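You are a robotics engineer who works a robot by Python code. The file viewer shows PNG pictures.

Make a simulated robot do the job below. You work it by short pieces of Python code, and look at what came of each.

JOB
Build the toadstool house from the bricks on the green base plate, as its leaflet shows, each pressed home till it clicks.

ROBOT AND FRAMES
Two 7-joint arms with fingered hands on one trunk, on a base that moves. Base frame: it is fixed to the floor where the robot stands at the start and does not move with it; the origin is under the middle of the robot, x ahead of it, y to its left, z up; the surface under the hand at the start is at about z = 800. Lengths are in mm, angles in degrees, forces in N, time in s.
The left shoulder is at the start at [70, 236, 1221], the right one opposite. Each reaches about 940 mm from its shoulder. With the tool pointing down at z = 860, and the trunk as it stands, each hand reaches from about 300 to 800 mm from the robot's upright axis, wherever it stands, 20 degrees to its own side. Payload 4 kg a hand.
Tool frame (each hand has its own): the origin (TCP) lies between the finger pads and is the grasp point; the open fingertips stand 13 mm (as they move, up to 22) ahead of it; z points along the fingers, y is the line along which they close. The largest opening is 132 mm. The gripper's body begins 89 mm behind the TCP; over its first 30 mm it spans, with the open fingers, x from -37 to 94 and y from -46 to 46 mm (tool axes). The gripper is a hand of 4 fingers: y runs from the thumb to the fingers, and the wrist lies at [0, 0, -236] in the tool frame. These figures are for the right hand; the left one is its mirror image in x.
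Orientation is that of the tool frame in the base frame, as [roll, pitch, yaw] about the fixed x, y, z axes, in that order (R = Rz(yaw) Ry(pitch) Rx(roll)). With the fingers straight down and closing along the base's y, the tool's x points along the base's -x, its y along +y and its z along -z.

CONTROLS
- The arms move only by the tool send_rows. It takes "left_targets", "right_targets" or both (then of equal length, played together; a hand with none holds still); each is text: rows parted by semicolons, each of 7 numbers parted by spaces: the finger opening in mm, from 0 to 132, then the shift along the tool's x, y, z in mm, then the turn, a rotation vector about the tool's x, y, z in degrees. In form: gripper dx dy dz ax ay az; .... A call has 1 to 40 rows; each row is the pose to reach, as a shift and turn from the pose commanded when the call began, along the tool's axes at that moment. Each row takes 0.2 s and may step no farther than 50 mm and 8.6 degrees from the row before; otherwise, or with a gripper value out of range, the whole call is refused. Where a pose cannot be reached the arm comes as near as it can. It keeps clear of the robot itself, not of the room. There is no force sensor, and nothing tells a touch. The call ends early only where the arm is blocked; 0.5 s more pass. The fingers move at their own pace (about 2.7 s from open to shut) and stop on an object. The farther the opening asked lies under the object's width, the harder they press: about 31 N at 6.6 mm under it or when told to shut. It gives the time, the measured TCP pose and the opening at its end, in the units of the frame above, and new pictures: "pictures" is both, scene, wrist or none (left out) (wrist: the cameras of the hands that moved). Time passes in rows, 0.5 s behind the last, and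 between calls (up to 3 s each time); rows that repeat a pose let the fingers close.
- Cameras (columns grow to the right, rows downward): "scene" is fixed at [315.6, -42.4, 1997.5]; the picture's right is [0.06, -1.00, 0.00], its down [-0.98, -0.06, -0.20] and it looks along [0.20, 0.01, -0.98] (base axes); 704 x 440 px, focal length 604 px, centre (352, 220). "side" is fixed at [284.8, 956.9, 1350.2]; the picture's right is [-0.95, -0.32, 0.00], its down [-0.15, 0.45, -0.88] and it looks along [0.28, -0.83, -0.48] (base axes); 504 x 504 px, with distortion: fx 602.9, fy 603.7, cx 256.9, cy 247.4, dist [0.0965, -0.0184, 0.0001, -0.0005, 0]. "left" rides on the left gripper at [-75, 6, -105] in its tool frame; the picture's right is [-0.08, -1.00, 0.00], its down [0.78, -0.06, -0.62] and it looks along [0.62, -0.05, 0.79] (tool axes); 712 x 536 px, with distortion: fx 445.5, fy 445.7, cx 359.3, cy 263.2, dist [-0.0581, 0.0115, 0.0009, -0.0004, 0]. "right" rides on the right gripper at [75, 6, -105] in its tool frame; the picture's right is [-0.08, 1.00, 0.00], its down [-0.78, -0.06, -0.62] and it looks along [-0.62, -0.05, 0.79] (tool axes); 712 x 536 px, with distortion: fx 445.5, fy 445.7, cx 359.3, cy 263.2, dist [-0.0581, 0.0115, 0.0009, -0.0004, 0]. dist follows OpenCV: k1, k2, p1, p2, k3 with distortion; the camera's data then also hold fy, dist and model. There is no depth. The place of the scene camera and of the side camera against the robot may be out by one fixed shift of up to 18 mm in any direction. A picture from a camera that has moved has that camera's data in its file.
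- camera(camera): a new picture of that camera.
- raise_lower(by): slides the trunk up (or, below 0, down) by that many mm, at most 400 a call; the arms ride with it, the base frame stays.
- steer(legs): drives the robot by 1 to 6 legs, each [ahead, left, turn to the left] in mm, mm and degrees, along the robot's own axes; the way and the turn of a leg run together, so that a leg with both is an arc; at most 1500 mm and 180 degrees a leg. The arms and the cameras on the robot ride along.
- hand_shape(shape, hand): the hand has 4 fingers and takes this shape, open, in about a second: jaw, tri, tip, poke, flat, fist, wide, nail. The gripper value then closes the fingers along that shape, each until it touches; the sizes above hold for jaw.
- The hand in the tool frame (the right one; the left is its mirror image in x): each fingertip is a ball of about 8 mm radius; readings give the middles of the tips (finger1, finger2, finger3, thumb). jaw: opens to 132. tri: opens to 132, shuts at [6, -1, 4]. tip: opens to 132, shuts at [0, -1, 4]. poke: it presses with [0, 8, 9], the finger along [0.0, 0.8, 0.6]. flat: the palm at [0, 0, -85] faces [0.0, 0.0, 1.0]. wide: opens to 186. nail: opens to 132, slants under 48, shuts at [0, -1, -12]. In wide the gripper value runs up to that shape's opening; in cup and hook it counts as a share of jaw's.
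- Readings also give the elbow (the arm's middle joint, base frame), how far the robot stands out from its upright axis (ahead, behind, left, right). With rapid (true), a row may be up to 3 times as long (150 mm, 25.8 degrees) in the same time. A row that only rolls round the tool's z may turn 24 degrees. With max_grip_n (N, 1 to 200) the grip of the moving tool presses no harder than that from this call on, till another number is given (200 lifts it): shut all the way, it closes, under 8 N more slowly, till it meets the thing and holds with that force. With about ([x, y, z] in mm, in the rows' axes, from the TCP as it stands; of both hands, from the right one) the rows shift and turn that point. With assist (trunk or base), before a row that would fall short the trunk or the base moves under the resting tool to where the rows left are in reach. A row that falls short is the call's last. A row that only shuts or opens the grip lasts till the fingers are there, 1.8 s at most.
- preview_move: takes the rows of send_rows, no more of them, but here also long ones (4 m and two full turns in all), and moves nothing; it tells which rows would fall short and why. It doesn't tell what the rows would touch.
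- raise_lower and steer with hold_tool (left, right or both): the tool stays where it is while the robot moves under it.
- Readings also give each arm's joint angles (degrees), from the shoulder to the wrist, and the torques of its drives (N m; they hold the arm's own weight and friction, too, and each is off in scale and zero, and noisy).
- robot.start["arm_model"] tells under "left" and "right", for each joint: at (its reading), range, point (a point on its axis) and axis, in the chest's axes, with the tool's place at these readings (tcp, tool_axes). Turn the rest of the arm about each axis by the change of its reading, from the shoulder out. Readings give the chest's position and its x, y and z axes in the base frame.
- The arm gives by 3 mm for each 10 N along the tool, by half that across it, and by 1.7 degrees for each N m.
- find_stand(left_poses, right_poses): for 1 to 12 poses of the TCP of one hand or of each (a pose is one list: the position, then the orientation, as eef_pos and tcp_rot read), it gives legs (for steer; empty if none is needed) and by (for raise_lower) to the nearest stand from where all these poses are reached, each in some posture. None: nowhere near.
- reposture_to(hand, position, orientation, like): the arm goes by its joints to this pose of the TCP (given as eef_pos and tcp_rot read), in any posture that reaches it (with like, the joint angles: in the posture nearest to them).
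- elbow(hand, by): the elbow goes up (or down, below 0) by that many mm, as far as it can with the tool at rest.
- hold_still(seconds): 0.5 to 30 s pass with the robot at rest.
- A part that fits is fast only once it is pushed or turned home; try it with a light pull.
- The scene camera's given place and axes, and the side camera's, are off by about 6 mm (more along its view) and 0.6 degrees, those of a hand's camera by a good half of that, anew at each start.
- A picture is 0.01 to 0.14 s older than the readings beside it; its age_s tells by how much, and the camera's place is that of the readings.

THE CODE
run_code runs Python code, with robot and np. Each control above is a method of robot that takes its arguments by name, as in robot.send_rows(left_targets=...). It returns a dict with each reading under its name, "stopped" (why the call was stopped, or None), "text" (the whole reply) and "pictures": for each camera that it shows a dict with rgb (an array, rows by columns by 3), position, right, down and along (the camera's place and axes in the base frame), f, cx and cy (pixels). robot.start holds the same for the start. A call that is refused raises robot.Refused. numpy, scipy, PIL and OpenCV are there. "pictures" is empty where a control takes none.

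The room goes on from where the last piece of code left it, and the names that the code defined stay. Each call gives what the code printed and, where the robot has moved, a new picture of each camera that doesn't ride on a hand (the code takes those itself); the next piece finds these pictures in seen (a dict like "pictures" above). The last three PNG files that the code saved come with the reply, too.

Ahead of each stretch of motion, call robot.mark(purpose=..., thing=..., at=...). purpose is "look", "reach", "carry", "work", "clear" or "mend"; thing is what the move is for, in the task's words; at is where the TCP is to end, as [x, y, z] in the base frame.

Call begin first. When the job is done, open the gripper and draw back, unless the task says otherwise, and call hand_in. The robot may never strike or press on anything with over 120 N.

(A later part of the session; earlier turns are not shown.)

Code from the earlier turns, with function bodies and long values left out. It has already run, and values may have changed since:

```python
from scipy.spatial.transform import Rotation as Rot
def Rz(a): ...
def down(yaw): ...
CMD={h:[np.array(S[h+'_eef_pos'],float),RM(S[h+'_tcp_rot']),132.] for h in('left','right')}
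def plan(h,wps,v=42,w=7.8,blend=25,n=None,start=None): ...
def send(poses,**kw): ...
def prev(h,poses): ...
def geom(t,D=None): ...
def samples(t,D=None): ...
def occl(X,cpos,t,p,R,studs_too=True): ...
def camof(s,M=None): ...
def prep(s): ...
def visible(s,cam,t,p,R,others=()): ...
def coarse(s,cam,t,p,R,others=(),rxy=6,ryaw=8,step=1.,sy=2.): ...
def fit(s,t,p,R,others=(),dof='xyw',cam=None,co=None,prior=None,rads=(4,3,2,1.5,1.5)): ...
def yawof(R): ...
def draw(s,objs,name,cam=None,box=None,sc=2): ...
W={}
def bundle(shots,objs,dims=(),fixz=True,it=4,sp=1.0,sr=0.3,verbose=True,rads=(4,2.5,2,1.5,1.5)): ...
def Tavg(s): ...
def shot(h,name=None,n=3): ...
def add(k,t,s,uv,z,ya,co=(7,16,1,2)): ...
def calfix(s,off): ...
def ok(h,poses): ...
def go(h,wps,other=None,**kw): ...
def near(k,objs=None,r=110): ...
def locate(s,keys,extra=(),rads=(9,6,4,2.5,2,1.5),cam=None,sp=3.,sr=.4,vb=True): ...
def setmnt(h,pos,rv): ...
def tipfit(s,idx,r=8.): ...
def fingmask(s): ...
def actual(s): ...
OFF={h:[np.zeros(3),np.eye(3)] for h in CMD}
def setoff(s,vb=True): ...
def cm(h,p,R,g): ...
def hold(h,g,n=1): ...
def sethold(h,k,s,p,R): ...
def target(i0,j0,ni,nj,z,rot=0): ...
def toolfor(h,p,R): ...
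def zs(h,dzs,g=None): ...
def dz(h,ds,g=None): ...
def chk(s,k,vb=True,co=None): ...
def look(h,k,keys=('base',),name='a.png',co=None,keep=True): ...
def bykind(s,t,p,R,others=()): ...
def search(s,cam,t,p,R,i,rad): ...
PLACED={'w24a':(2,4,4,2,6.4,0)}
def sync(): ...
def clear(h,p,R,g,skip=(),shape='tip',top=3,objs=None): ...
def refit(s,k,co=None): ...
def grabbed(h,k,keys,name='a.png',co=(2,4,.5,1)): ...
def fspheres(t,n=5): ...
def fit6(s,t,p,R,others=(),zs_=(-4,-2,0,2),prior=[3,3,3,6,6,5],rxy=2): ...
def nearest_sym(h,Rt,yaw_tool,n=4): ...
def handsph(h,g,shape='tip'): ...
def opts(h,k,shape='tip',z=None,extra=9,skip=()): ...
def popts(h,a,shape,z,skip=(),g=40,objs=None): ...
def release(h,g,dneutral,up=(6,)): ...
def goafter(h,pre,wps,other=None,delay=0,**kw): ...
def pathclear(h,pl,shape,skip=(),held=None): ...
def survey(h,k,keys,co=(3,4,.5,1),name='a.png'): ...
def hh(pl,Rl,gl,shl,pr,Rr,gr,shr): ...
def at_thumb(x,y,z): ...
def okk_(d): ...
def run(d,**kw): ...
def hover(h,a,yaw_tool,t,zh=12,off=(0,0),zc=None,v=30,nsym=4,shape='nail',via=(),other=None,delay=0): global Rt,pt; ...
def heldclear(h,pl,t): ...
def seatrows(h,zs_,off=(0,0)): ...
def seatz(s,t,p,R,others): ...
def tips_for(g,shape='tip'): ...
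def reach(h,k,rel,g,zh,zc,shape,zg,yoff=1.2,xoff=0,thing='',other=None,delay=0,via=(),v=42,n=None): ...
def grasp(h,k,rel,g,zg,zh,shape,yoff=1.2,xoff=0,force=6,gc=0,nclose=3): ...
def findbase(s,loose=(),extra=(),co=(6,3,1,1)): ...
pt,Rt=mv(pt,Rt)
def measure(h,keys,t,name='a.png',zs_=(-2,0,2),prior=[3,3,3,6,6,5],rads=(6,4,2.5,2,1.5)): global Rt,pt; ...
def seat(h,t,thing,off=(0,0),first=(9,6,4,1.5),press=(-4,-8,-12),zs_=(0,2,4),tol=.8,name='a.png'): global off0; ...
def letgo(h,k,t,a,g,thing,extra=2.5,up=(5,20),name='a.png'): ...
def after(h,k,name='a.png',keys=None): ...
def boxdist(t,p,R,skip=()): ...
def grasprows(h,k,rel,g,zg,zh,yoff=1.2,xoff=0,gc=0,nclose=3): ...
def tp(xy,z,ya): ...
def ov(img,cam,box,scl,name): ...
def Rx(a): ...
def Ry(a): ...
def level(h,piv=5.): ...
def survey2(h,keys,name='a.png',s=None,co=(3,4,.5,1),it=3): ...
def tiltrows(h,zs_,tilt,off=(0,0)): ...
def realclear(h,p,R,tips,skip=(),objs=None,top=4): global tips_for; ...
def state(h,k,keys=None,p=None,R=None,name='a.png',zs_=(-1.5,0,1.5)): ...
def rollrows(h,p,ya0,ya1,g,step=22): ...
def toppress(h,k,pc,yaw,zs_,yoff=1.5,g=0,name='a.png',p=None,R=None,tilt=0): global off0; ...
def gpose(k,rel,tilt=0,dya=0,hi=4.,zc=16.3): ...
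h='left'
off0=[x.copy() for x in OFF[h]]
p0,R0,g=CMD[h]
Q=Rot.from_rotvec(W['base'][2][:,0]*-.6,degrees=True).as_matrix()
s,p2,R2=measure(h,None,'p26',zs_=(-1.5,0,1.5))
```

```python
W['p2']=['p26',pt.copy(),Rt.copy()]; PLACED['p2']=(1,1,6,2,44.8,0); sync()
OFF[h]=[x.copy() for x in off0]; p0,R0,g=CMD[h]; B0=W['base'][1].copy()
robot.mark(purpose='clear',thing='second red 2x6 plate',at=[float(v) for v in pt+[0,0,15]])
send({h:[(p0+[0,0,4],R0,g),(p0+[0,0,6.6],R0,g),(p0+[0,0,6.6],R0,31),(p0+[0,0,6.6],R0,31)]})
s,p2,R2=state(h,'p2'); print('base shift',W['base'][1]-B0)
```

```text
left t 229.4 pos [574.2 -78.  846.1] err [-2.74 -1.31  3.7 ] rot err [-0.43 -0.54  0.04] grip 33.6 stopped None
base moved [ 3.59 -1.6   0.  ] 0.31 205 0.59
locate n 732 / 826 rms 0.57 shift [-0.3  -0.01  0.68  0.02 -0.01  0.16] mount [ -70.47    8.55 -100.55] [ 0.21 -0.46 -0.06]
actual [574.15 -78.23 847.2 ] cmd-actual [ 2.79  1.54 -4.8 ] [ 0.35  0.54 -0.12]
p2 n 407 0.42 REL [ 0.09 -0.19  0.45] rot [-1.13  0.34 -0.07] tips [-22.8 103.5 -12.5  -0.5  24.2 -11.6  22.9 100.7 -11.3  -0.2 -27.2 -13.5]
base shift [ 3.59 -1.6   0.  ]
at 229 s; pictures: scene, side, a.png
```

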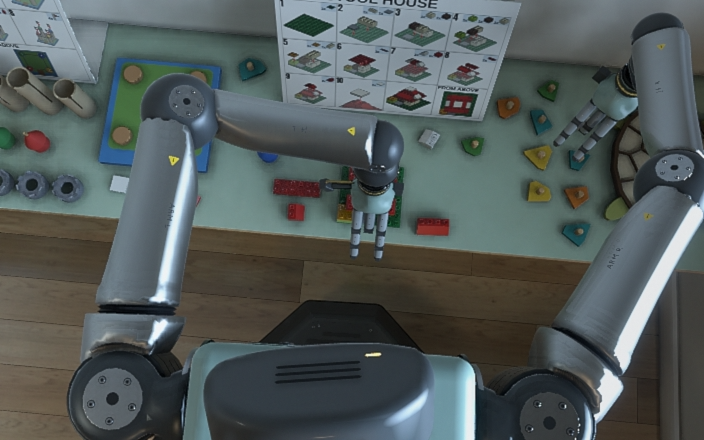

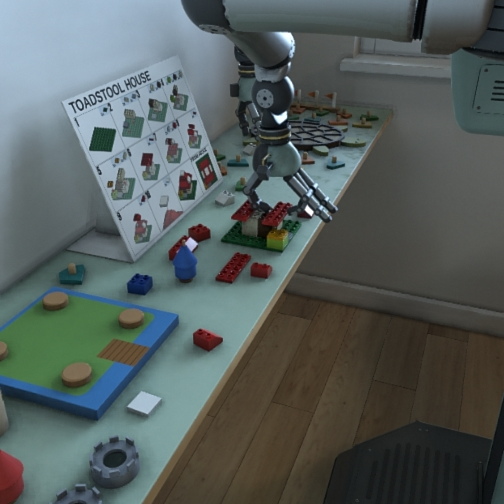

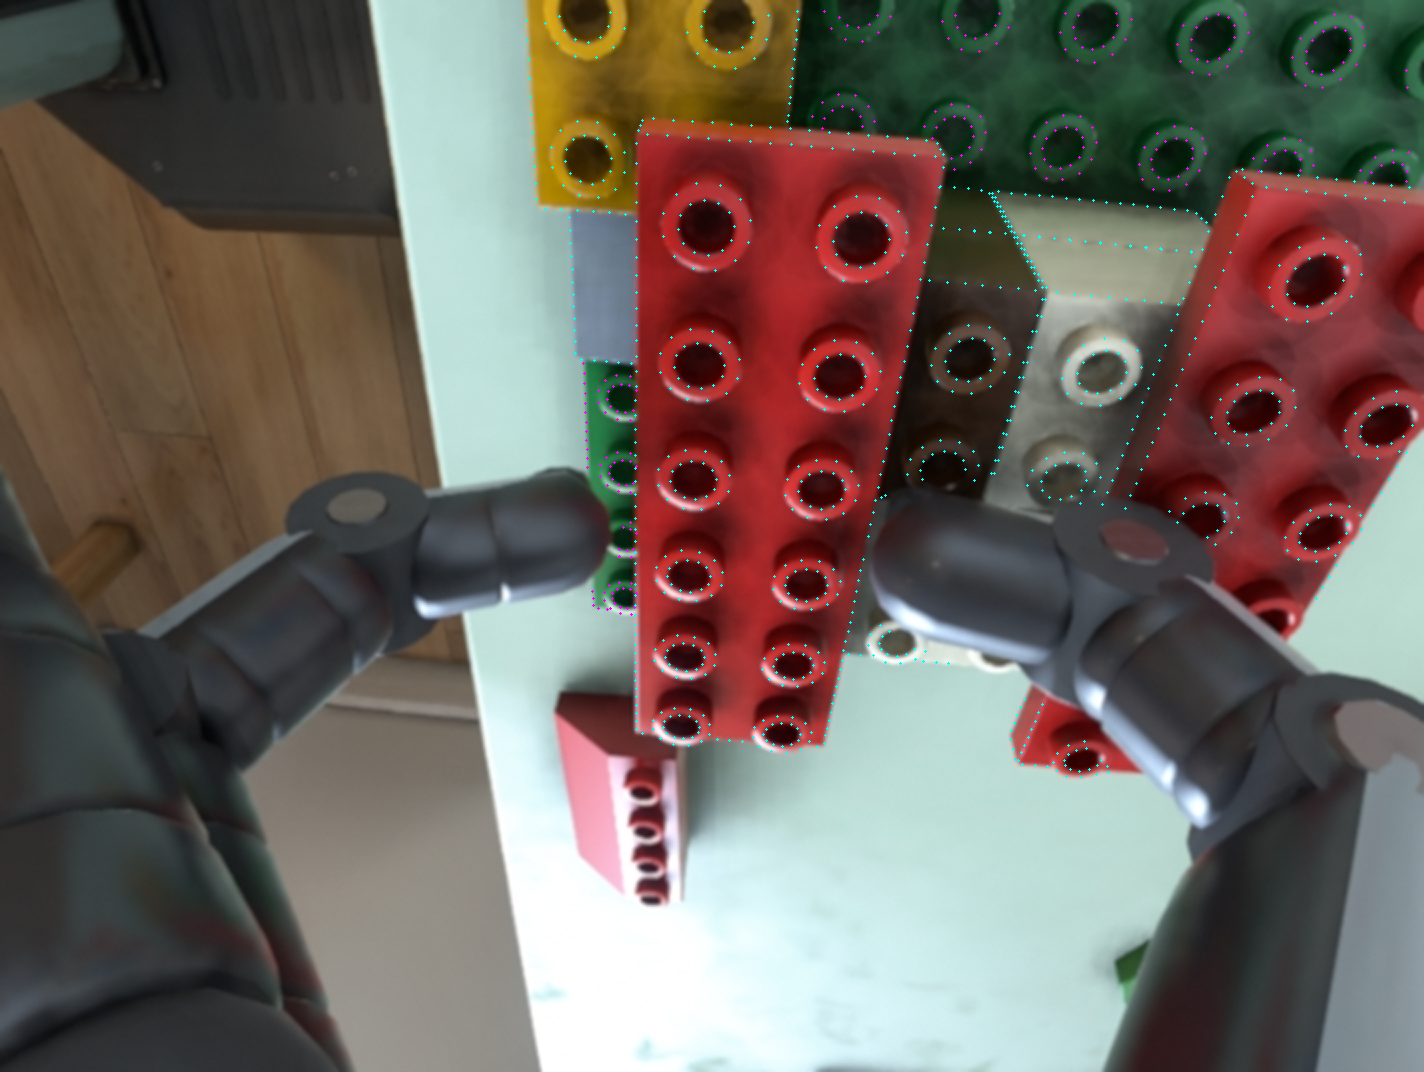

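```python
p0,R0,g=CMD[h]; yb=yawof(W['base'][2])
robot.mark(purpose='work',thing='press the second red plate home from above',at=[float(v) for v in target(3,2,2,1,52)[0]])
OFF[h]=[np.array([1.6,.3,-1.7]),np.eye(3)]
pc=target(3,2,2,1,44.8)[0]
q=cm(h,np.r_[pc[:2],864],down(yb+186),20)
pl=[(p0+[0,0,5],R0,31),(p0+[-1,0,13],R0,31),(p0+[0,0,19],R0,31),q]+rollrows(h,q[0],yb+186,yb+270,0)
run({h:pl},max_grip_n=6)
s,p2,R2=state(h,'p2')
```

```text
Traceback (most recent call last):
  File "code133", line 7, in <module>
    run({h:pl},max_grip_n=6)
    ~~~^^^^^^^^^^^^^^^^^^^^^
  File "code62", line 6, in run
    def run(d,**kw): okk_(d); return send(d,**kw)
                                     ~~~~^^^^^^^^
  File "code5", line 60, in send
    r=robot.send_rows(**{h+'_targets':rows_txt(h,v) for h,v in poses.items()},**kw)
Refused: row 4 steps farther than a row can; nothing moved
at 229 s; pictures: scene, side
```

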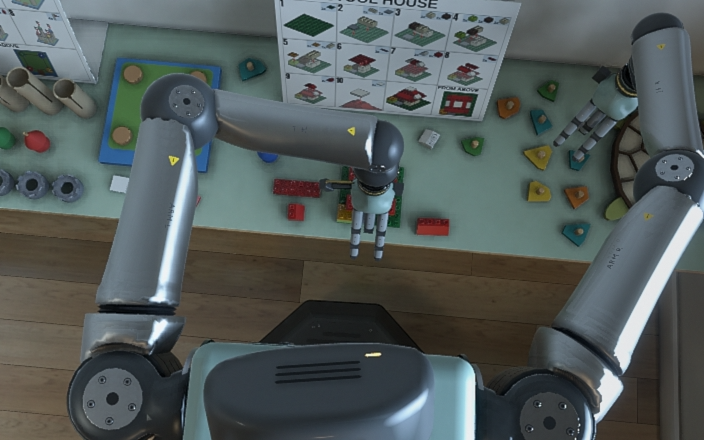

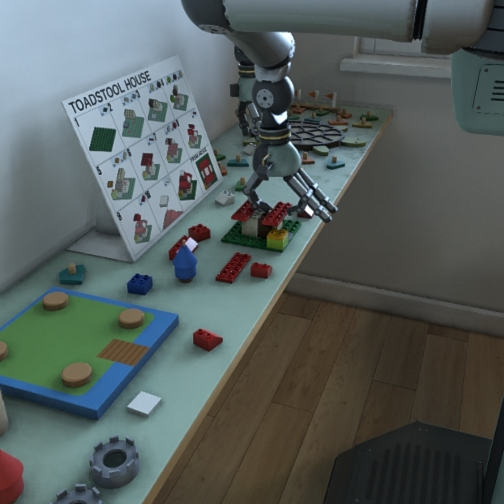

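```python
q=cm(h,np.r_[pc[:2],864],down(yb+182),20)
pl=[(p0+[0,0,5],R0,31),(p0+[-1,0,13],R0,31),(p0+[0,0,19],R0,31),q]+rollrows(h,q[0],yb+182,yb+270,0,step=23)
run({h:pl},max_grip_n=6)
s,p2,R2=state(h,'p2')
```

```text
left t 231.5 pos [586.  -78.5 862.7] err [-0.4   0.15  0.4 ] rot err [-0.1  -0.1   0.19] grip 0.8 stopped None
base moved [1.69 2.23 0.  ] -0.08 257 0.72
locate n 850 / 923 rms 0.55 shift [-0.44  0.19  0.82 -0.09 -0.01  0.11] mount [ -70.95    8.02 -100.72] [ 0.11 -0.44 -0.01]
actual [585.71 -78.14 863.44] cmd-actual [ 0.69 -0.51 -1.14] [ 0.1   0.04 -0.15]
p2 n 350 0.68 REL [ 0.   -0.22  0.76] rot [-0.92  0.23 -0.11] tips [-22.8 103.5 -12.5  -0.1   6.3 -10.3  22.9 100.7 -11.3  -0.4 -13.2 -12.1]
at 231 s; pictures: scene, side, a.png
```

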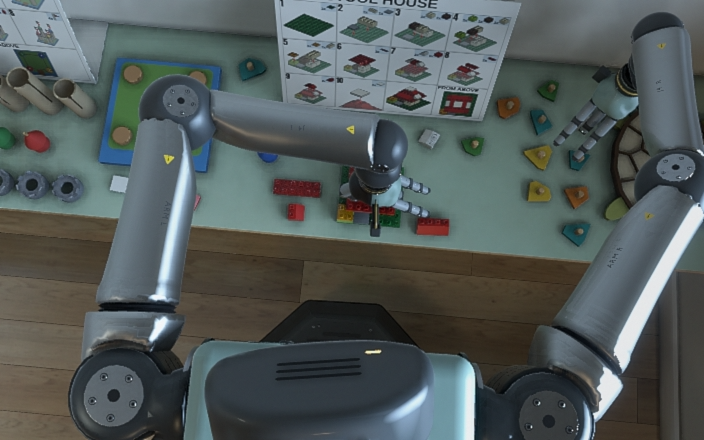

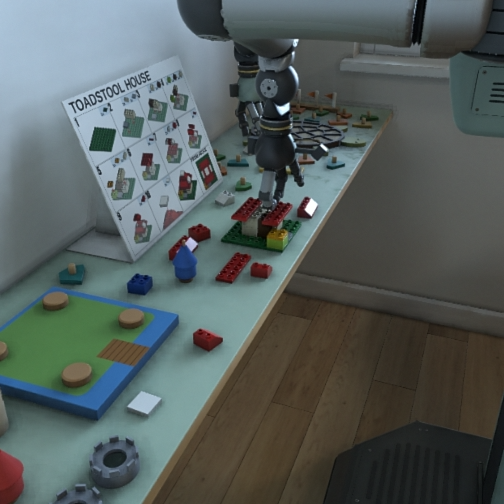

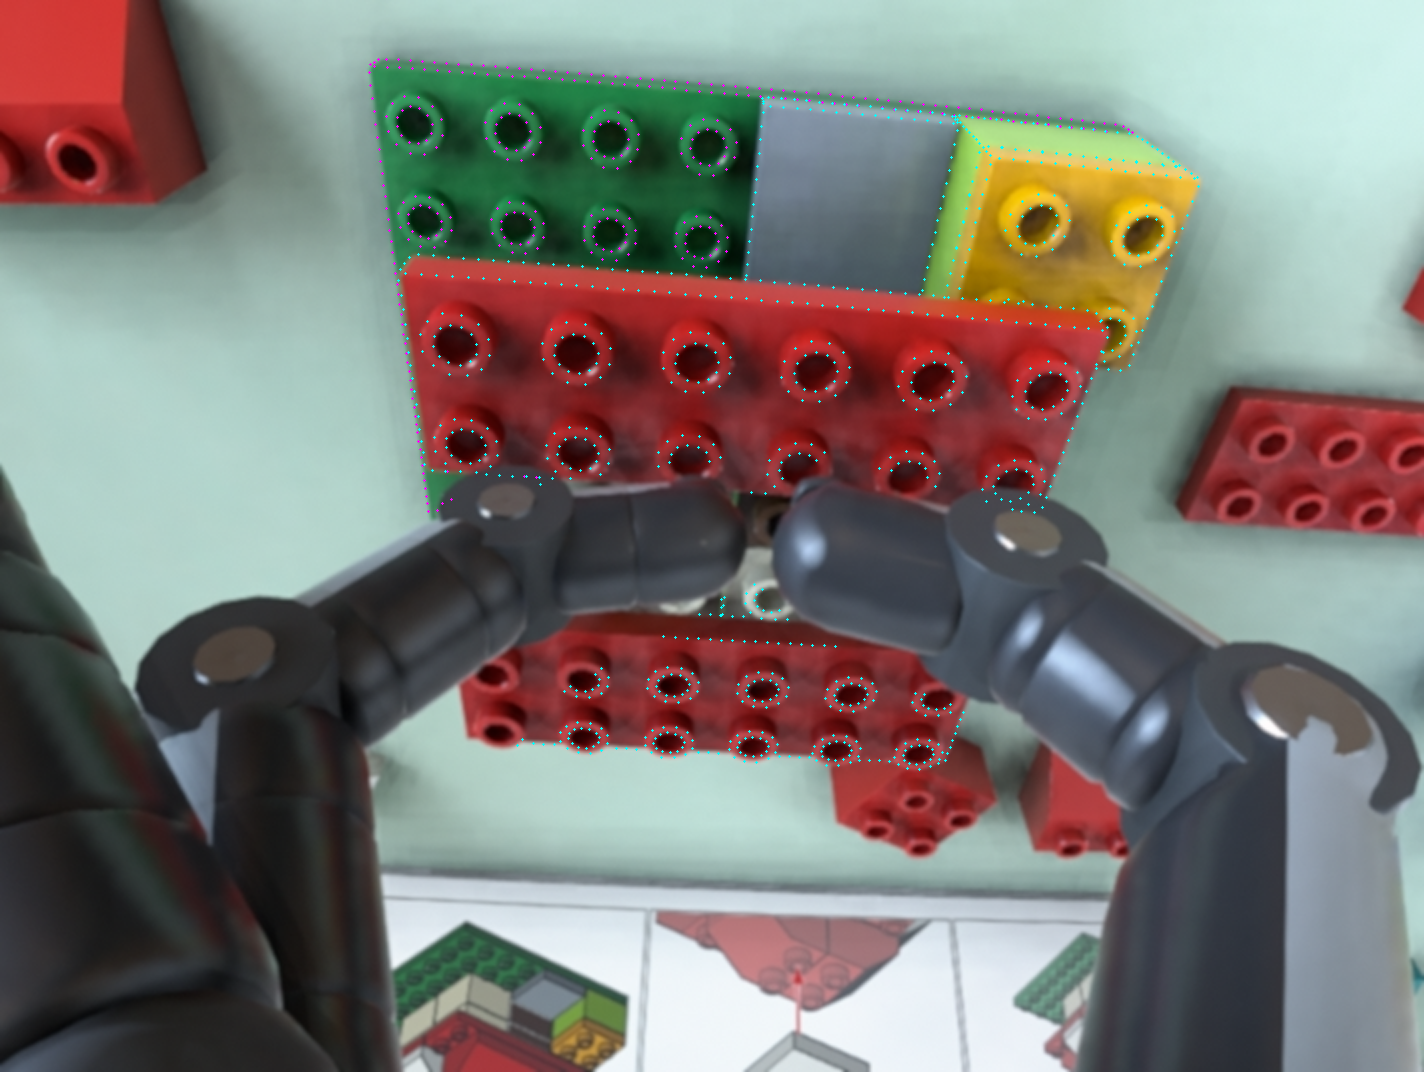

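```python
pc=target(3,2,2,1,44.8)[0]; yb=yawof(W['base'][2])
s,p2,R2=toppress(h,'p2',pc,yb+270,(859,854.5,850,846,843,842),yoff=2)
```

```text
left t 233.2 pos [584.6 -79.5 849.3] err [-2.52 -0.3   8.44] rot err [-0.01 -0.25  0.02] grip 0.1 stopped None
locate n 905 / 972 rms 0.58 shift [-0.14  0.15  0.56 -0.09 -0.04  0.14] mount [ -70.64    8.05 -100.46] [ 0.11 -0.42 -0.04]
actual [585.65 -79.19 849.96] cmd-actual [ 1.47 -0.01 -9.11] [ 0.12  0.26 -0.07]
p2 n 265 0.65 REL [-0.05  0.19 -0.16] rot [1.21 0.2  0.1 ] tips [-23.5  87.2  -0.6   0.9   2.4 -13.3  23.7  83.6   0.6  -0.3  -9.1 -15.2]
force 27
z: dz -0.27 tilt [0. 0.] rms 0.72 n 266 | zuv: dz -0.12 tilt [0.61 0.1 ] rms 0.72 n 263
at 233 s; pictures: scene, side, a.png
```

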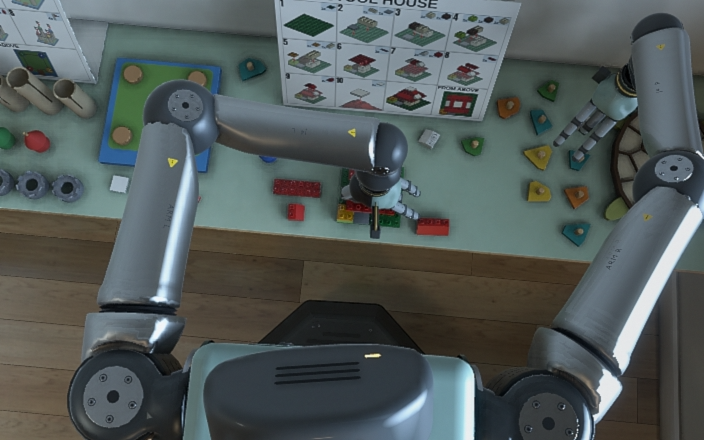

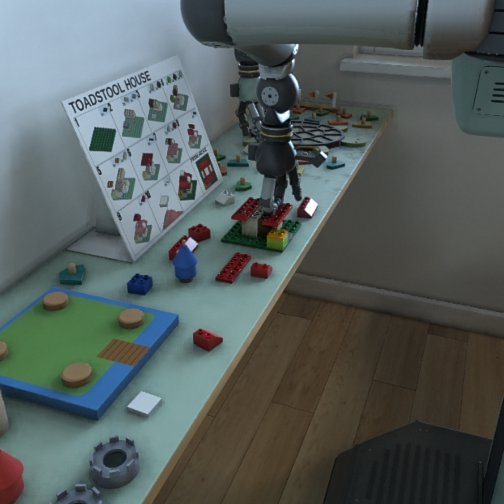

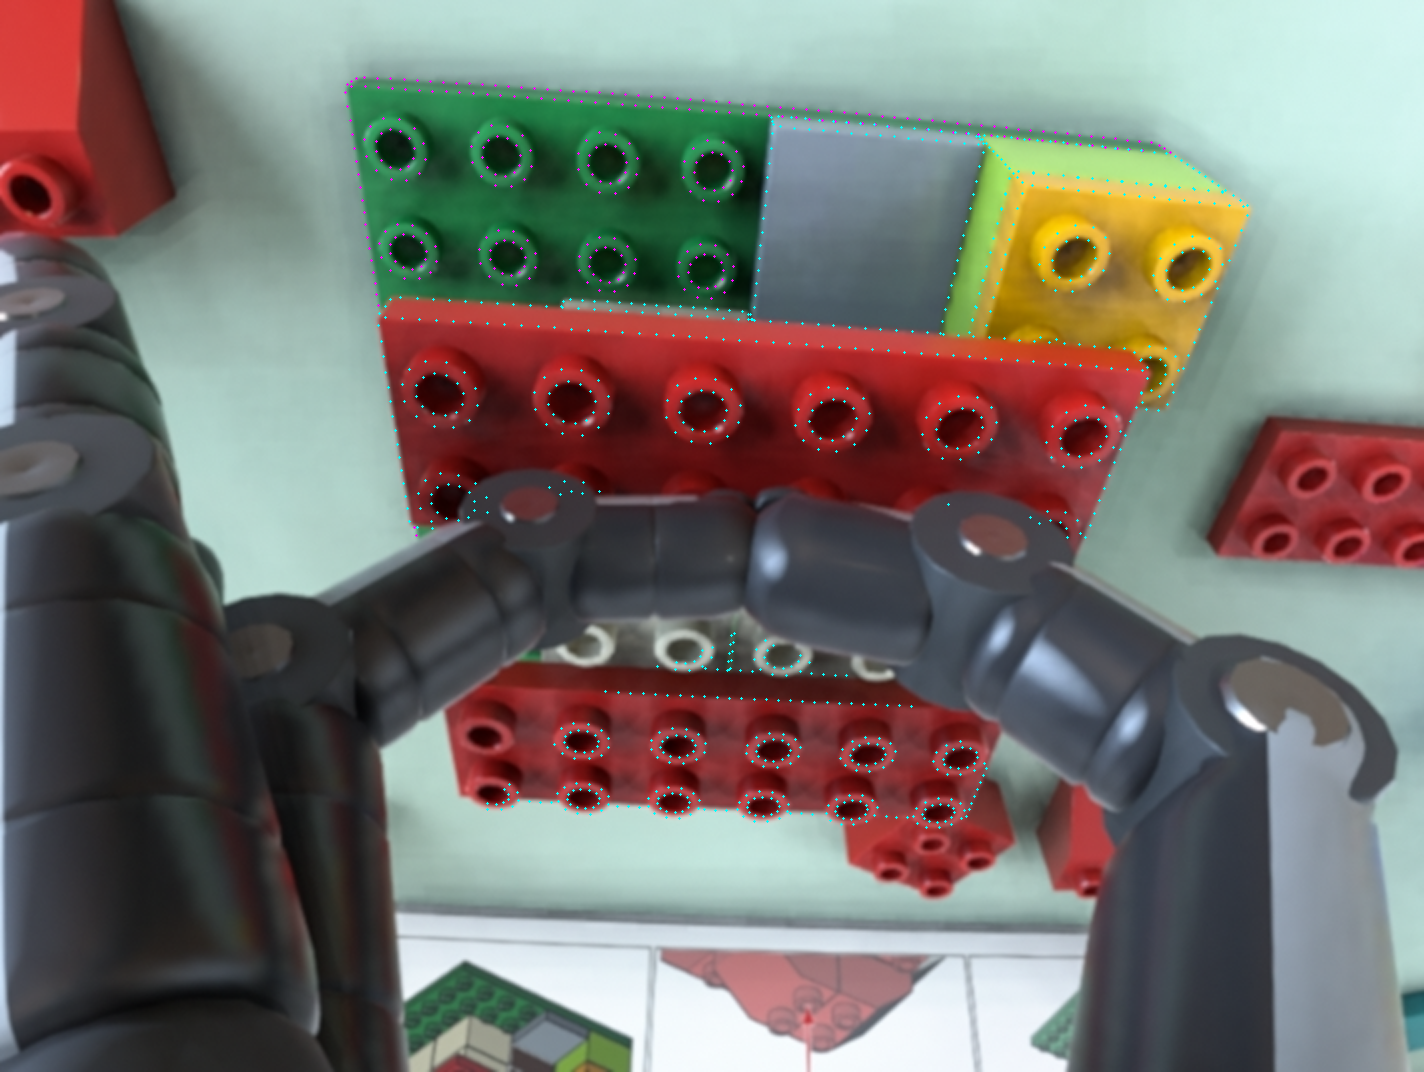

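```python
OFF[h]=[x.copy() for x in off0]
res=[]; t,p0,R0=W['p1']
for x in range(586,650,5):
  for y in range(55,200,6):
    for dy in(-30,-20,-10,0,10,20,30):
        p=np.array([x,y,800.]); R=R0@Rz(dy)
        if boxdist(t,p,R,['p1'])[0]<7: continue
        Rg=down(yawof(R)+180)
        c=clear('left',p+Rg@np.array([0,1.2,0])+[0,0,-3],Rg,41,skip=['p1'],shape='nail',top=1)[0]
        if c[0]>5: res.append((round(np.linalg.norm(p-p0)+abs(dy)*.5),x,y,dy,c,boxdist(t,p,R,['p1'])))
res.sort()
for r_ in res[:25]: print(r_)
```

```text
(45, 621, 109, -20, (13.7, 'tower', 'th'), (7.0, 'tower'))
(51, 621, 115, -20, (7.8, 'tower', 'th'), (9.5, 'tower'))
(68, 621, 127, -30, (5.3, 'tower', 'th'), (7.8, 'tower'))
(80, 586, 139, 20, (6.6, 'rs2a', 'f1'), (9.1, 'rs2a'))
(84, 591, 145, 20, (7.1, 'rs2a', 'f1'), (15.9, 'rs2a'))
(86, 586, 145, 20, (10.3, 'rs2a', 'f1'), (11.8, 'rs2a'))
(86, 586, 151, 10, (5.9, 'tower', 'th'), (14.4, 'rs2a'))
(87, 601, 151, 20, (6.1, 'tower', 'th'), (27.6, 'rs2a'))
(88, 596, 151, 20, (8.6, 'tower', 'th'), (23.4, 'rs2a'))
(89, 591, 145, -30, (7.8, 'tower', 'th'), (9.3, 'rs2a'))
(90, 591, 151, 20, (11.4, 'tower', 'th'), (19.5, 'rs2a'))
(90, 591, 157, 10, (6.4, 'tower', 'th'), (21.1, 'rs2a'))
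(91, 586, 145, -30, (11.9, 'tower', 'th'), (9.1, 'rs2a'))
(91, 586, 151, 20, (14.6, 'tower', 'th'), (16.4, 'rs2a'))
(92, 586, 157, 10, (9.7, 'tower', 'th'), (20.4, 'rs2a'))
(92, 611, 157, 20, (7.6, 'tower', 'th'), (20.8, 'tower'))
(92, 616, 157, 20, (6.5, 'tower', 'th'), (16.0, 'tower'))
(93, 586, 163, 0, (6.0, 'tower', 'th'), (28.5, 'rs2a'))
(93, 601, 157, 20, (11.3, 'tower', 'th'), (30.0, 'tower'))
(93, 606, 157, 20, (9.2, 'tower', 'th'), (25.4, 'tower'))
(93, 621, 157, 20, (5.8, 'tower', 'th'), (11.1, 'tower'))
(94, 596, 157, 20, (13.5, 'tower', 'th'), (27.3, 'rs2a'))
(94, 601, 163, 10, (6.3, 'tower', 'th'), (30.5, 'rs2a'))
(95, 591, 157, 20, (16.0, 'tower', 'th'), (24.1, 'rs2a'))
(95, 596, 163, 10, (8.4, 'tower', 'th'), (28.3, 'rs2a'))
at 233 s; pictures: none, as the robot has not moved
```

```python
h='left'; t,p0,R0=W['p1']; y0=yawof(R0)
def dragpose(p,dy,z):
    R=R0@Rz(dy); Rh=down(yawof(R)+270); c=p+R@np.array([-16,0,0])+Rh@np.array([0,1,0]); return np.r_[c[:2],z],Rh,R
tipsD=[[23,102,-12],[0,15.5,-11],[-23,102,-12],[0,-17,-12.5]]
path=[]
for u in (0,.08,.25,.45,.65,.85,.97,1):
    p=np.array([p0[0]+(598-p0[0])*u**2.2,p0[1]+(172-p0[1])*u,800]); dy=20*u**1.3
    ph,Rh,R=dragpose(p,dy,803.5); path.append((ph,Rh,p,R))
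    print(p[:2].round(),boxdist(t,p,R,['p1']),realclear(h,ph,Rh,tipsD,skip=['p1'],top=2))
Rg=down(yawof(R)+180); print(clear(h,p+[0,0,-3],Rg,41,skip=['p1'],shape='nail'))
q0,Q0,g=CMD[h]; ph,Rh=path[0][:2]
pl=[(q0+[0,0,9],Q0,0)]+plan(h,[(q0+[0,0,42],Q0,15),cm(h,np.r_[ph[0],ph[1]-15,880],Rh,15),cm(h,np.r_[ph[:2],860],Rh,15),cm(h,np.r_[ph[:2],826],Rh,15)],v=36,blend=16,start=(q0+[0,0,9],Q0,0))
for q in pl: print(q[0].round(),realclear(h,q[0]-OFF[h][0],q[1],tipsD,top=1))
```

```text
[613.  75.] (19.5, 'rs2a') [(-1.6, 'base', 'f3'), (-0.1, 'lime', 'f3')]
[613.  82.] (19.4, 'rs2a') [(4.3, 'lime', 'f3'), (4.3, 'yel', 'f3')]
[612.  99.] (19.9, 'rs2a') [(18.0, 'base', 'f3'), (18.9, 'lime', 'f3')]
[611. 118.] (20.9, 'rs2a') [(16.7, 'rs2a', 'f3'), (27.6, 'tower', 'body')]
[607. 138.] (22.8, 'rs2a') [(11.9, 'rs2a', 'f3'), (27.3, 'tower', 'f1')]
[603. 157.] (30.0, 'rs2a') [(14.2, 'rs2a', 'f3'), (15.6, 'tower', 'f1')]
[599. 169.] (29.5, 'tower') [(10.4, 'tower', 'f1'), (15.0, 'rs2a', 'f3')]
[598. 172.] (29.6, 'tower') [(9.4, 'tower', 'f1'), (15.5, 'rs2a', 'f3')]
[(25.9, 'tower', 'th'), (31.0, 'rs2a', 'f1'), (33.8, 'tower', 'th')]
[587. -79. 850.] [(-1.4, 'p2', 'th')]
[587. -79. 868.] [(16.3, 'p2', 'th')]
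[590. -62. 882.] [(31.0, 'p2', 'th')]
[596. -30. 882.] [(30.6, 'p2', 'f2')]
[601.   1. 881.] [(30.2, 'p2', 'f3')]
[607.  33. 880.] [(29.5, 'p2', 'f3')]
[613.  64. 879.] [(28.1, 'p3', 'f1')]
[614.  86. 860.] [(16.4, 'p2', 'f3')]
[614.  89. 836.] [(9.1, 'p3', 'f1')]
[614.  89. 825.] [(1.7, 'yel', 'f3')]
at 233 s; pictures: none, as the robot has not moved
```

```python
def dragpose(p,dy,z):
    R=W['p1'][2]@Rz(dy); Rh=down(yawof(R)+275)@Rx(-2); c=p+R@np.array([-21,0,0])+Rh@np.array([0,1,0]); return np.r_[c[:2],z],Rh,R
def dragpath(p0,xe=594,ye=170,dye=13):
    path=[]
    for u in (0,.08,.25,.45,.65,.85,.97,1):
        p=np.array([p0[0]+(xe-p0[0])*u**2.2,p0[1]+(ye-p0[1])*u,800]); dy=dye*u**1.3
        ph,Rh,R=dragpose(p,dy,804); path.append((ph,Rh,p,R))
        print(p[:2].round(),boxdist('p26',p,R,['p1']),realclear(h,ph,Rh,tipsD,skip=['p1'],top=2))
    Rg=down(yawof(R)+180); print(clear(h,p+[0,0,-3],Rg,41,skip=['p1'],shape='nail'))
    return path
path=dragpath(W['p1'][1])
ph,Rh=path[0][:2]
pl=[(q0+[0,0,9],Q0,0)]+plan(h,[(q0+[0,0,42],Q0,15),cm(h,np.r_[ph[0],ph[1]-8,880],Rh,15),cm(h,np.r_[ph[:2],860],Rh,15),cm(h,np.r_[ph[:2],834],Rh,15)],v=36,blend=16,start=(q0+[0,0,9],Q0,0))
print(min(realclear(h,q[0]-OFF[h][0],q[1],tipsD,top=1)[0] for q in pl[1:]))
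robot.mark(purpose='reach',thing='third red 2x6 plate',at=[float(v) for v in ph])
run({h:pl})
sL=survey2(h,['p1','rs2a','rs4a'],name='b.png'); print(sL['tips'].ravel())
```

```text
[613.  75.] (19.5, 'rs2a') [(5.4, 'base', 'f3'), (9.6, 'lime', 'f3')]
[613.  82.] (19.3, 'rs2a') [(10.2, 'base', 'f3'), (13.3, 'lime', 'f3')]
[612.  98.] (19.3, 'rs2a') [(23.3, 'base', 'f3'), (25.8, 'lime', 'f3')]
[610. 118.] (18.8, 'rs2a') [(17.1, 'rs2a', 'f3'), (28.7, 'tower', 'body')]
[606. 137.] (17.8, 'rs2a') [(13.7, 'rs2a', 'f3'), (24.6, 'tower', 'f1')]
[600. 156.] (23.9, 'rs2a') [(12.4, 'rs2a', 'f3'), (17.1, 'tower', 'f1')]
[595. 167.] (32.4, 'rs2a') [(11.0, 'rs2a', 'f3'), (14.6, 'tower', 'f1')]
[594. 170.] (34.8, 'rs2a') [(10.6, 'rs2a', 'f3'), (14.3, 'tower', 'f1')]
[(18.0, 'tower', 'th'), (25.7, 'tower', 'th'), (32.7, 'tower', 'th')]
(13.0, 'p2', 'f3')
left t 235.7 pos [612.6  94.6 833.6] err [-1.94  0.56  0.74] rot err [-0.01  0.06 -0.1 ] grip 15.0 stopped None
locate n 613 / 657 rms 0.41 shift [ 0.02  0.06  0.   -0.02  0.01 -0.  ] mount [ -70.33    7.88 -100.34] [ 0.08 -0.6   0.12]
actual [613.04  94.74 833.55] cmd-actual [ 1.49 -0.7  -0.69] [ 0.16 -0.21  0.15]
p1 [614.3  75.3 800. ] -91.5 moved [1.07 0.79]
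rs2a [562.3  72.4 800. ] 0.6 moved [0.64 1.46]
rs4a [724.2  51.  800. ] -89.6 moved [1.31 0.94]
[-22.7 100.8 -11.   -0.6  15.1 -10.4  23.7 100.4  -9.4  -0.3 -17.  -13.4]
at 236 s; pictures: scene, side, b.png
```

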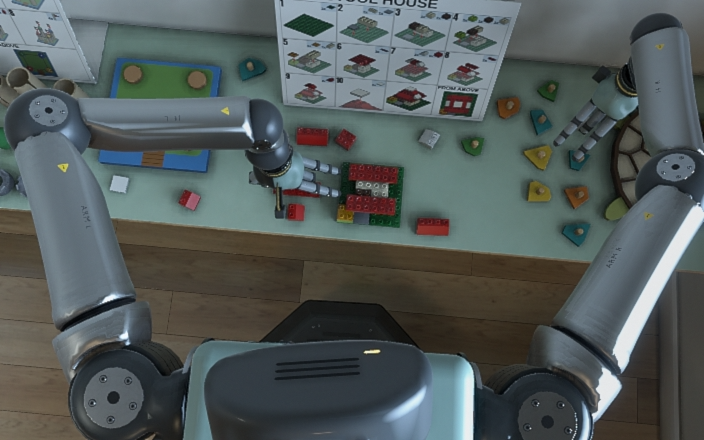

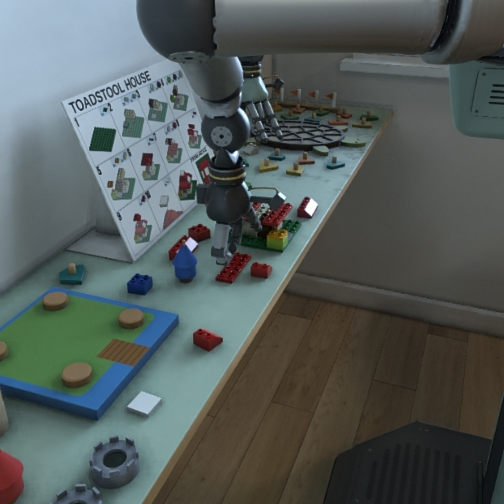

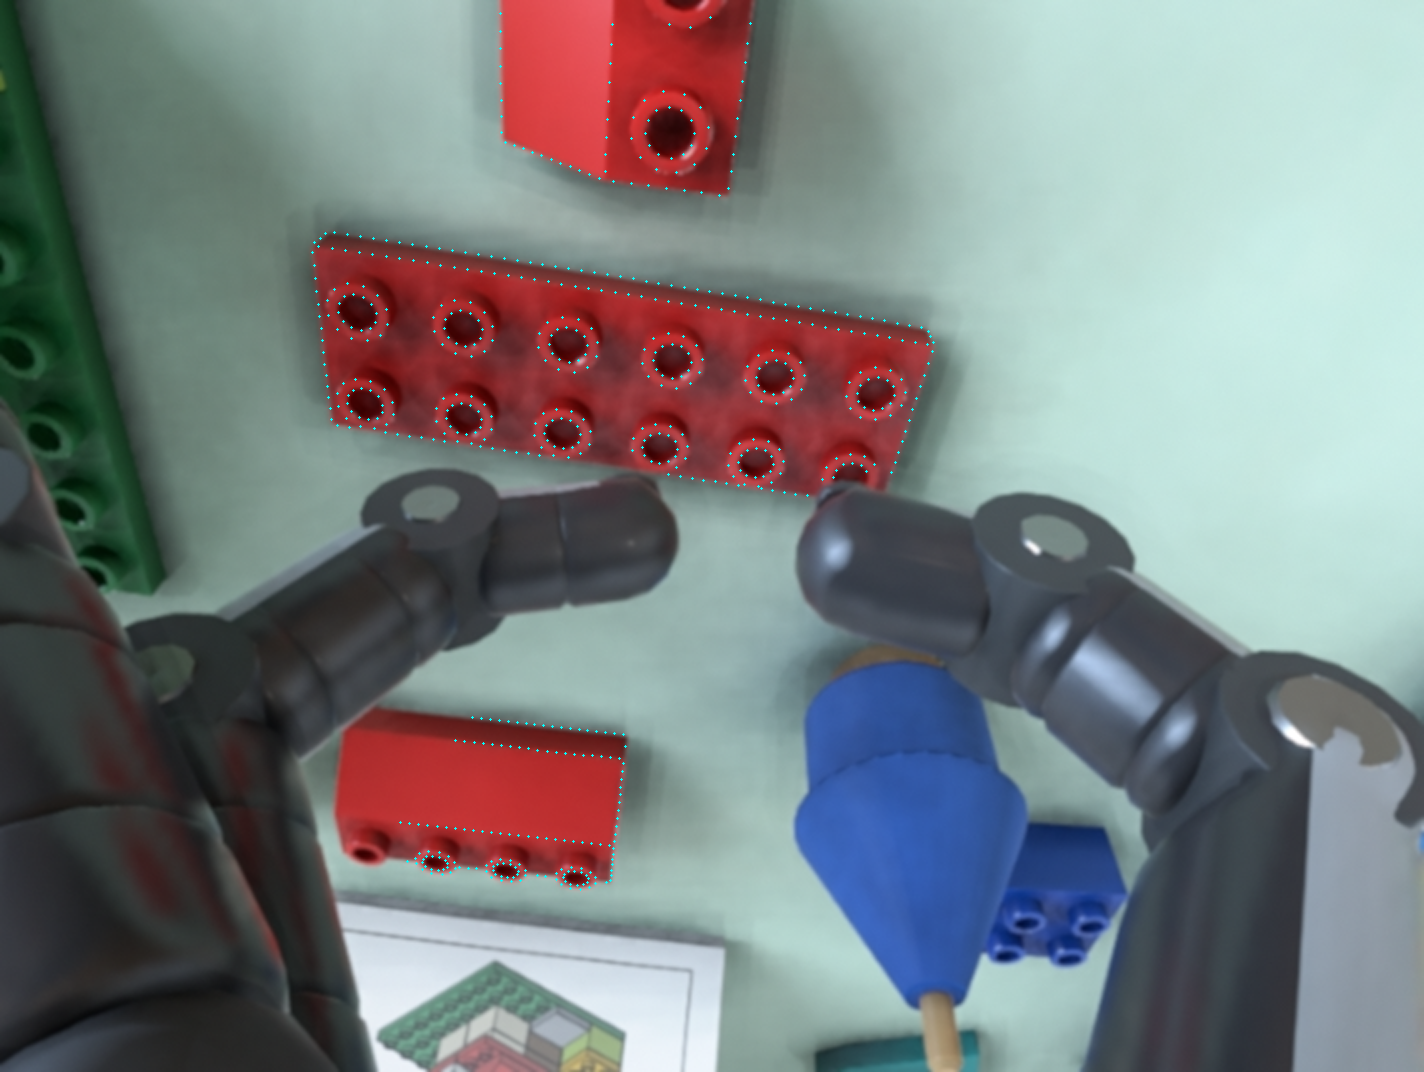

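```python
path=dragpath(W['p1'][1])
ph,Rh=path[0][:2]
pl=[cm(h,np.r_[ph[:2],z],Rh,15) for z in(822,812,806)]+[cm(h,a,b,15) for a,b,_,_ in path]
ph,Rh,pe,Re=path[-1]; ye=yawof(Re)
pl+=[cm(h,ph+[0,0,6],Rh,15),cm(h,ph+[0,0,20],Rh,25)]
Rg=down(ye+180); c=pe+Rg@np.array([0,1.2,0])
OFF[h][1]=np.eye(3)
q=cm(h,np.r_[c[:2],834],down(ye+270),41); pl+=[q]+rollrows(h,q[0],ye+270,ye+180,41,step=23)
print(min(clear(h,a-OFF[h][0],b,41,skip=['p1'],shape='nail',top=1)[0] for a,b,_ in pl[-5:]))
robot.mark(purpose='work',thing='slide the third red plate clear of the slope beside it',at=[float(v) for v in ph])
run({h:pl})
W['p1']=['p26',pe.copy(),Re.copy()]
s=shot(h); prep(s); s['cam']=camof(s); refit(s,'p1',co=(7,10,1,1.5)); draw(s,[W['p1'],W['rs2a']],'b.png',cam=s['cam'])
```

```text
[614.  75.] (20.0, 'rs2a') [(5.6, 'base', 'f3'), (10.9, 'lime', 'f3')]
[614.  83.] (19.8, 'rs2a') [(10.8, 'base', 'f3'), (14.7, 'lime', 'f3')]
[613.  99.] (19.7, 'rs2a') [(23.9, 'base', 'f3'), (25.6, 'tower', 'body')]
[611. 118.] (19.0, 'rs2a') [(17.8, 'rs2a', 'f3'), (27.9, 'tower', 'body')]
[606. 137.] (17.7, 'rs2a') [(13.9, 'rs2a', 'f3'), (23.9, 'tower', 'f1')]
[600. 156.] (22.7, 'rs2a') [(12.1, 'rs2a', 'f3'), (16.7, 'tower', 'f1')]
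[595. 167.] (30.9, 'rs2a') [(10.3, 'rs2a', 'f3'), (14.5, 'tower', 'f1')]
[594. 170.] (33.2, 'rs2a') [(9.8, 'rs2a', 'f3'), (14.3, 'tower', 'f1')]
[(18.0, 'tower', 'th'), (25.7, 'tower', 'th'), (32.7, 'tower', 'th')]
(1.7, 'rs2a', 'f1')
left t 239.8 pos [591.5 169.4 833.2] err [-2.82  0.34 -0.11] rot err [ 0.1   0.02 -0.07] grip 38.8 stopped None
p1 moved [-1.35  3.68  0.  ] -1.35 320 0.7
at 240 s; pictures: scene, side, b.png
```

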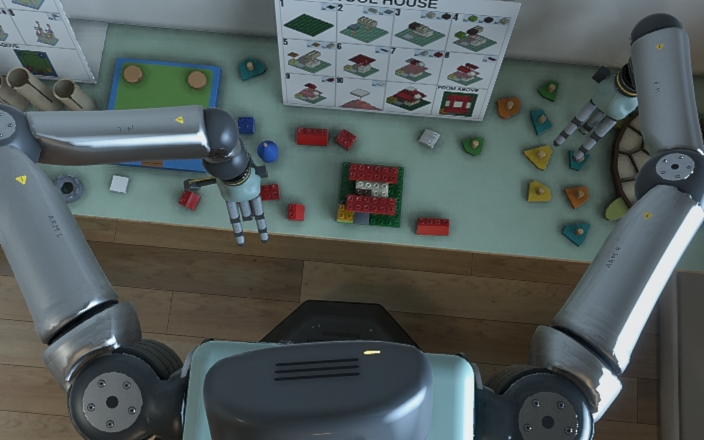

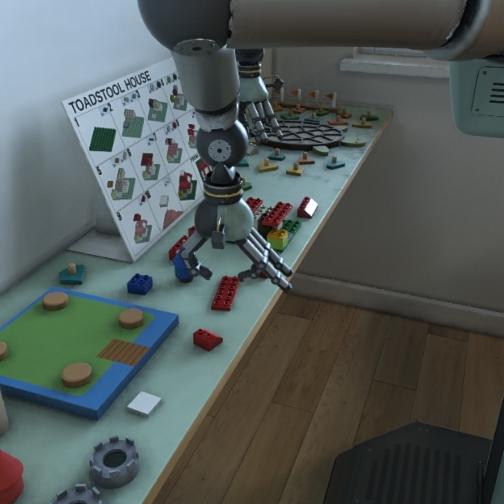

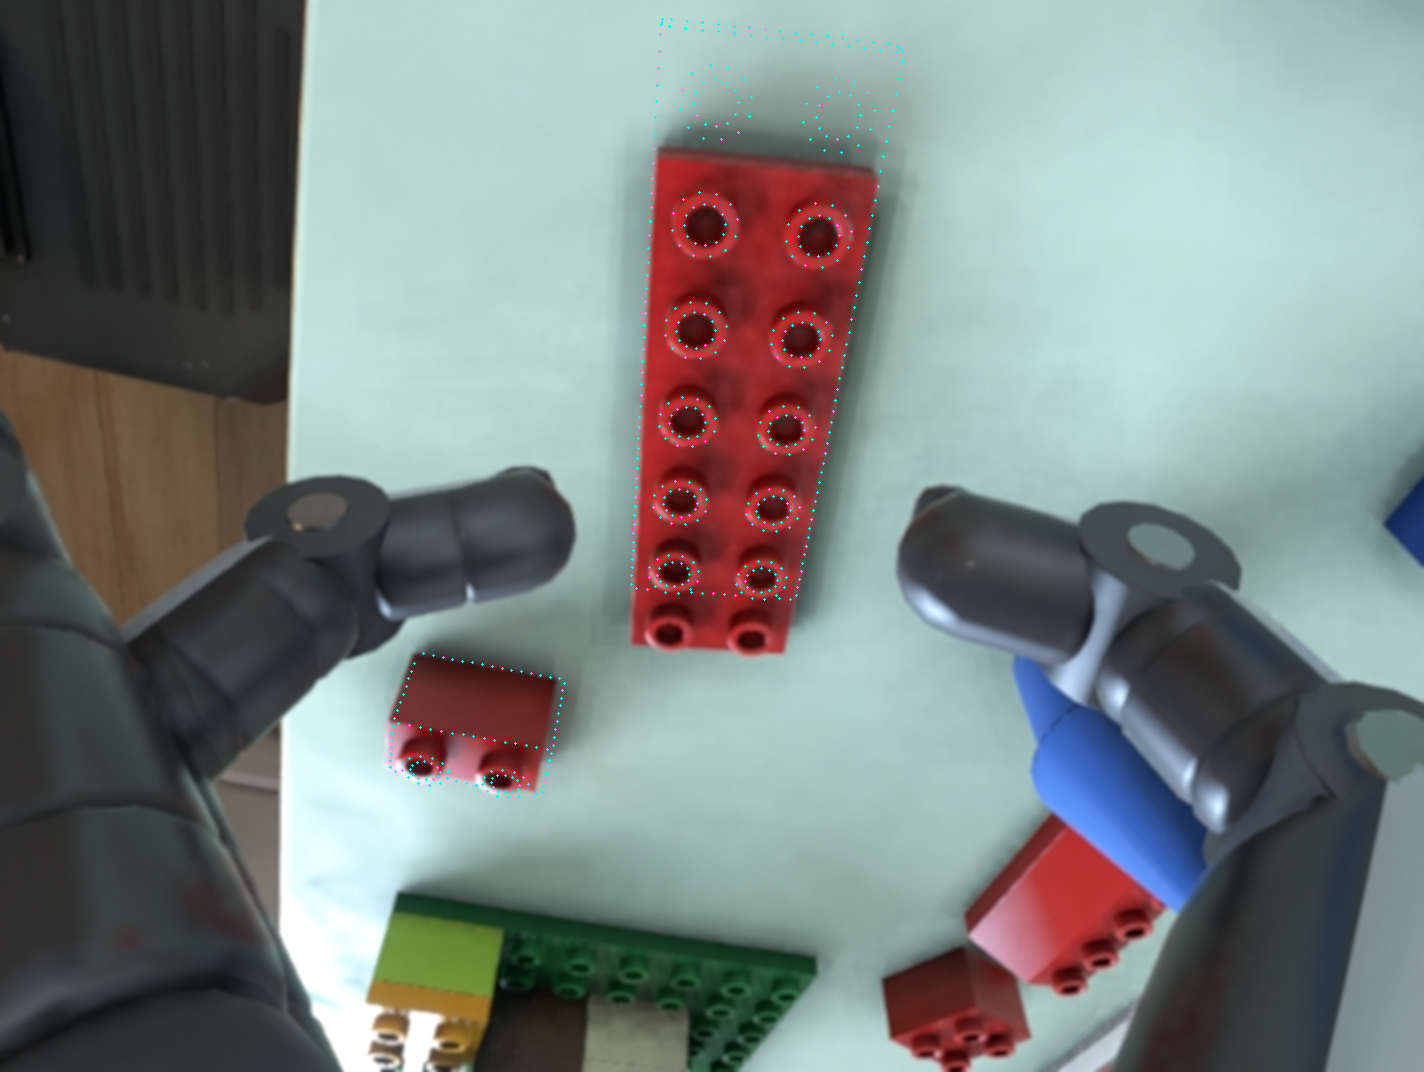

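```python
W['p1'][1]=W['p1'][1]+W['p1'][2]@np.array([16,0,0]); sL=survey2(h,['p1','rs2a'],name='b.png',s=s)
t,p,R=W['p1']; Rg=down(yawof(R)+180); print(clear(h,p+Rg@np.array([0,1.2,0])+[0,0,-3],Rg,41,skip=['p1'],shape='nail'))
```

```text
locate n 515 / 538 rms 0.44 shift [ 0.06  0.1  -0.06 -0.05  0.02 -0.01] mount [ -71.22    8.87 -101.26] [ 0.42 -0.48  0.06]
actual [592.08 169.72 834.79] cmd-actual [ 2.23 -0.66 -1.49] [-0.19  0.2   0.16]
p1 [595.5 158.  800. ] -79.8 moved [0.04 0.04]
rs2a [560.6  72.  800. ] 0.6 moved [-1.67 -0.45]
[(6.3, 'tower', 'th'), (13.5, 'tower', 'th'), (20.5, 'tower', 'th')]
at 240 s; pictures: b.png
```

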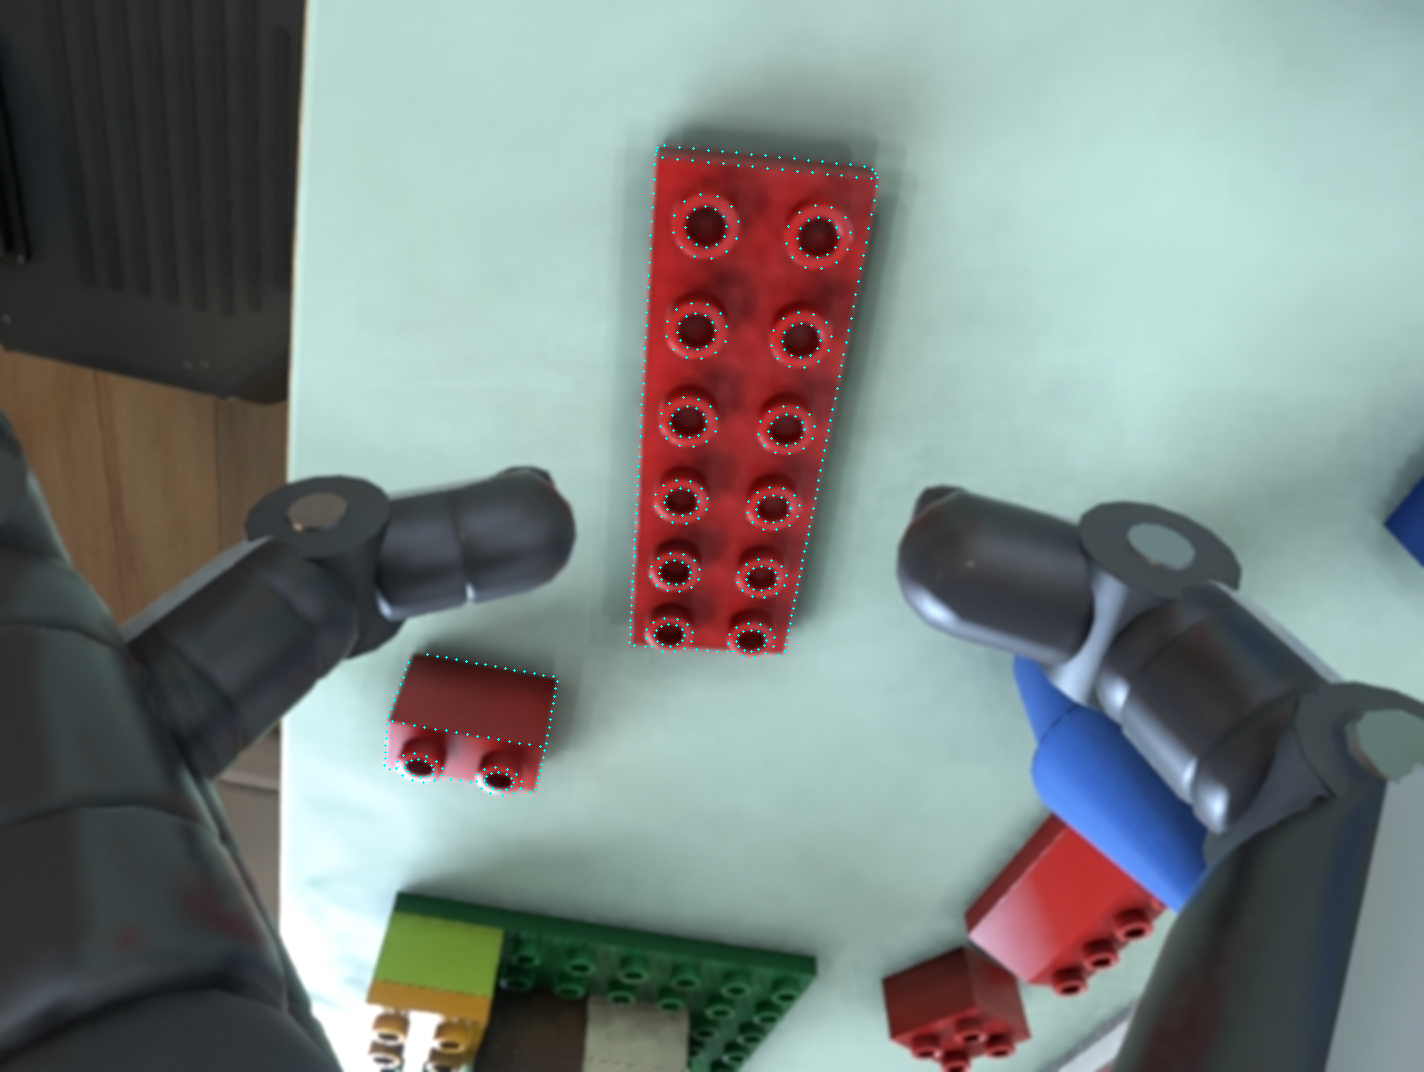

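```python
robot.mark(purpose='reach',thing='third red 2x6 plate',at=[float(p[0]),float(p[1]),796.])
pg=p+Rg@np.array([0,1.5,0])+R@np.array([-1,0,0])
pl=[cm(h,pg+R@np.array([-4,0,0])+[0,0,27],Rg,41)]+[cm(h,pg+[0,0,z],Rg,40) for z in(17,6,-1.5,-4.0)]; pl+=[(pl[-1][0],pl[-1][1],0)]*3
run({h:pl},max_grip_n=5)
robot.mark(purpose='carry',thing='third red 2x6 plate',at=[float(v) for v in target(1,3,6,2,46)[0]])
send({h:dz(h,[5,13,21,29])})
s=shot(h); prep(s); s['cam']=camof(s); pa,Ra=s['T']
p2,R2,inf=fit6(s,'p26',pa+Ra@np.array([1,-1.2,1.5]),W['p1'][2],zs_=(-3,0,3),rxy=3); print(inf['n'],inf['rms'],p2); sethold(h,'p1',s,p2,R2); print(s['tips'].ravel())
draw(s,[['p26',p2,R2]],'a.png',cam=s['cam'])
```

```text
left t 242.1 pos [595.6 159.1 795.9] err [-0.48  1.08  1.39] rot err [-0.24 -0.08 -0.05] grip 29.3 stopped None
left t 243.5 pos [593.9 159.7 823. ] err [-2.18  1.68 -0.51] rot err [-0.26  0.02 -0.05] grip 24.0 stopped None
374 0.45 [595.54 157.11 822.14]
in hand [ 1.74 -1.18  1.09] tilt/yaw [  1.51   0.49 179.97]
[-23.2  89.6  -1.9   0.   19.  -11.6  23.6  82.5   1.2   0.2 -22.4 -12.7]
at 243 s; pictures: scene, side, a.png
```

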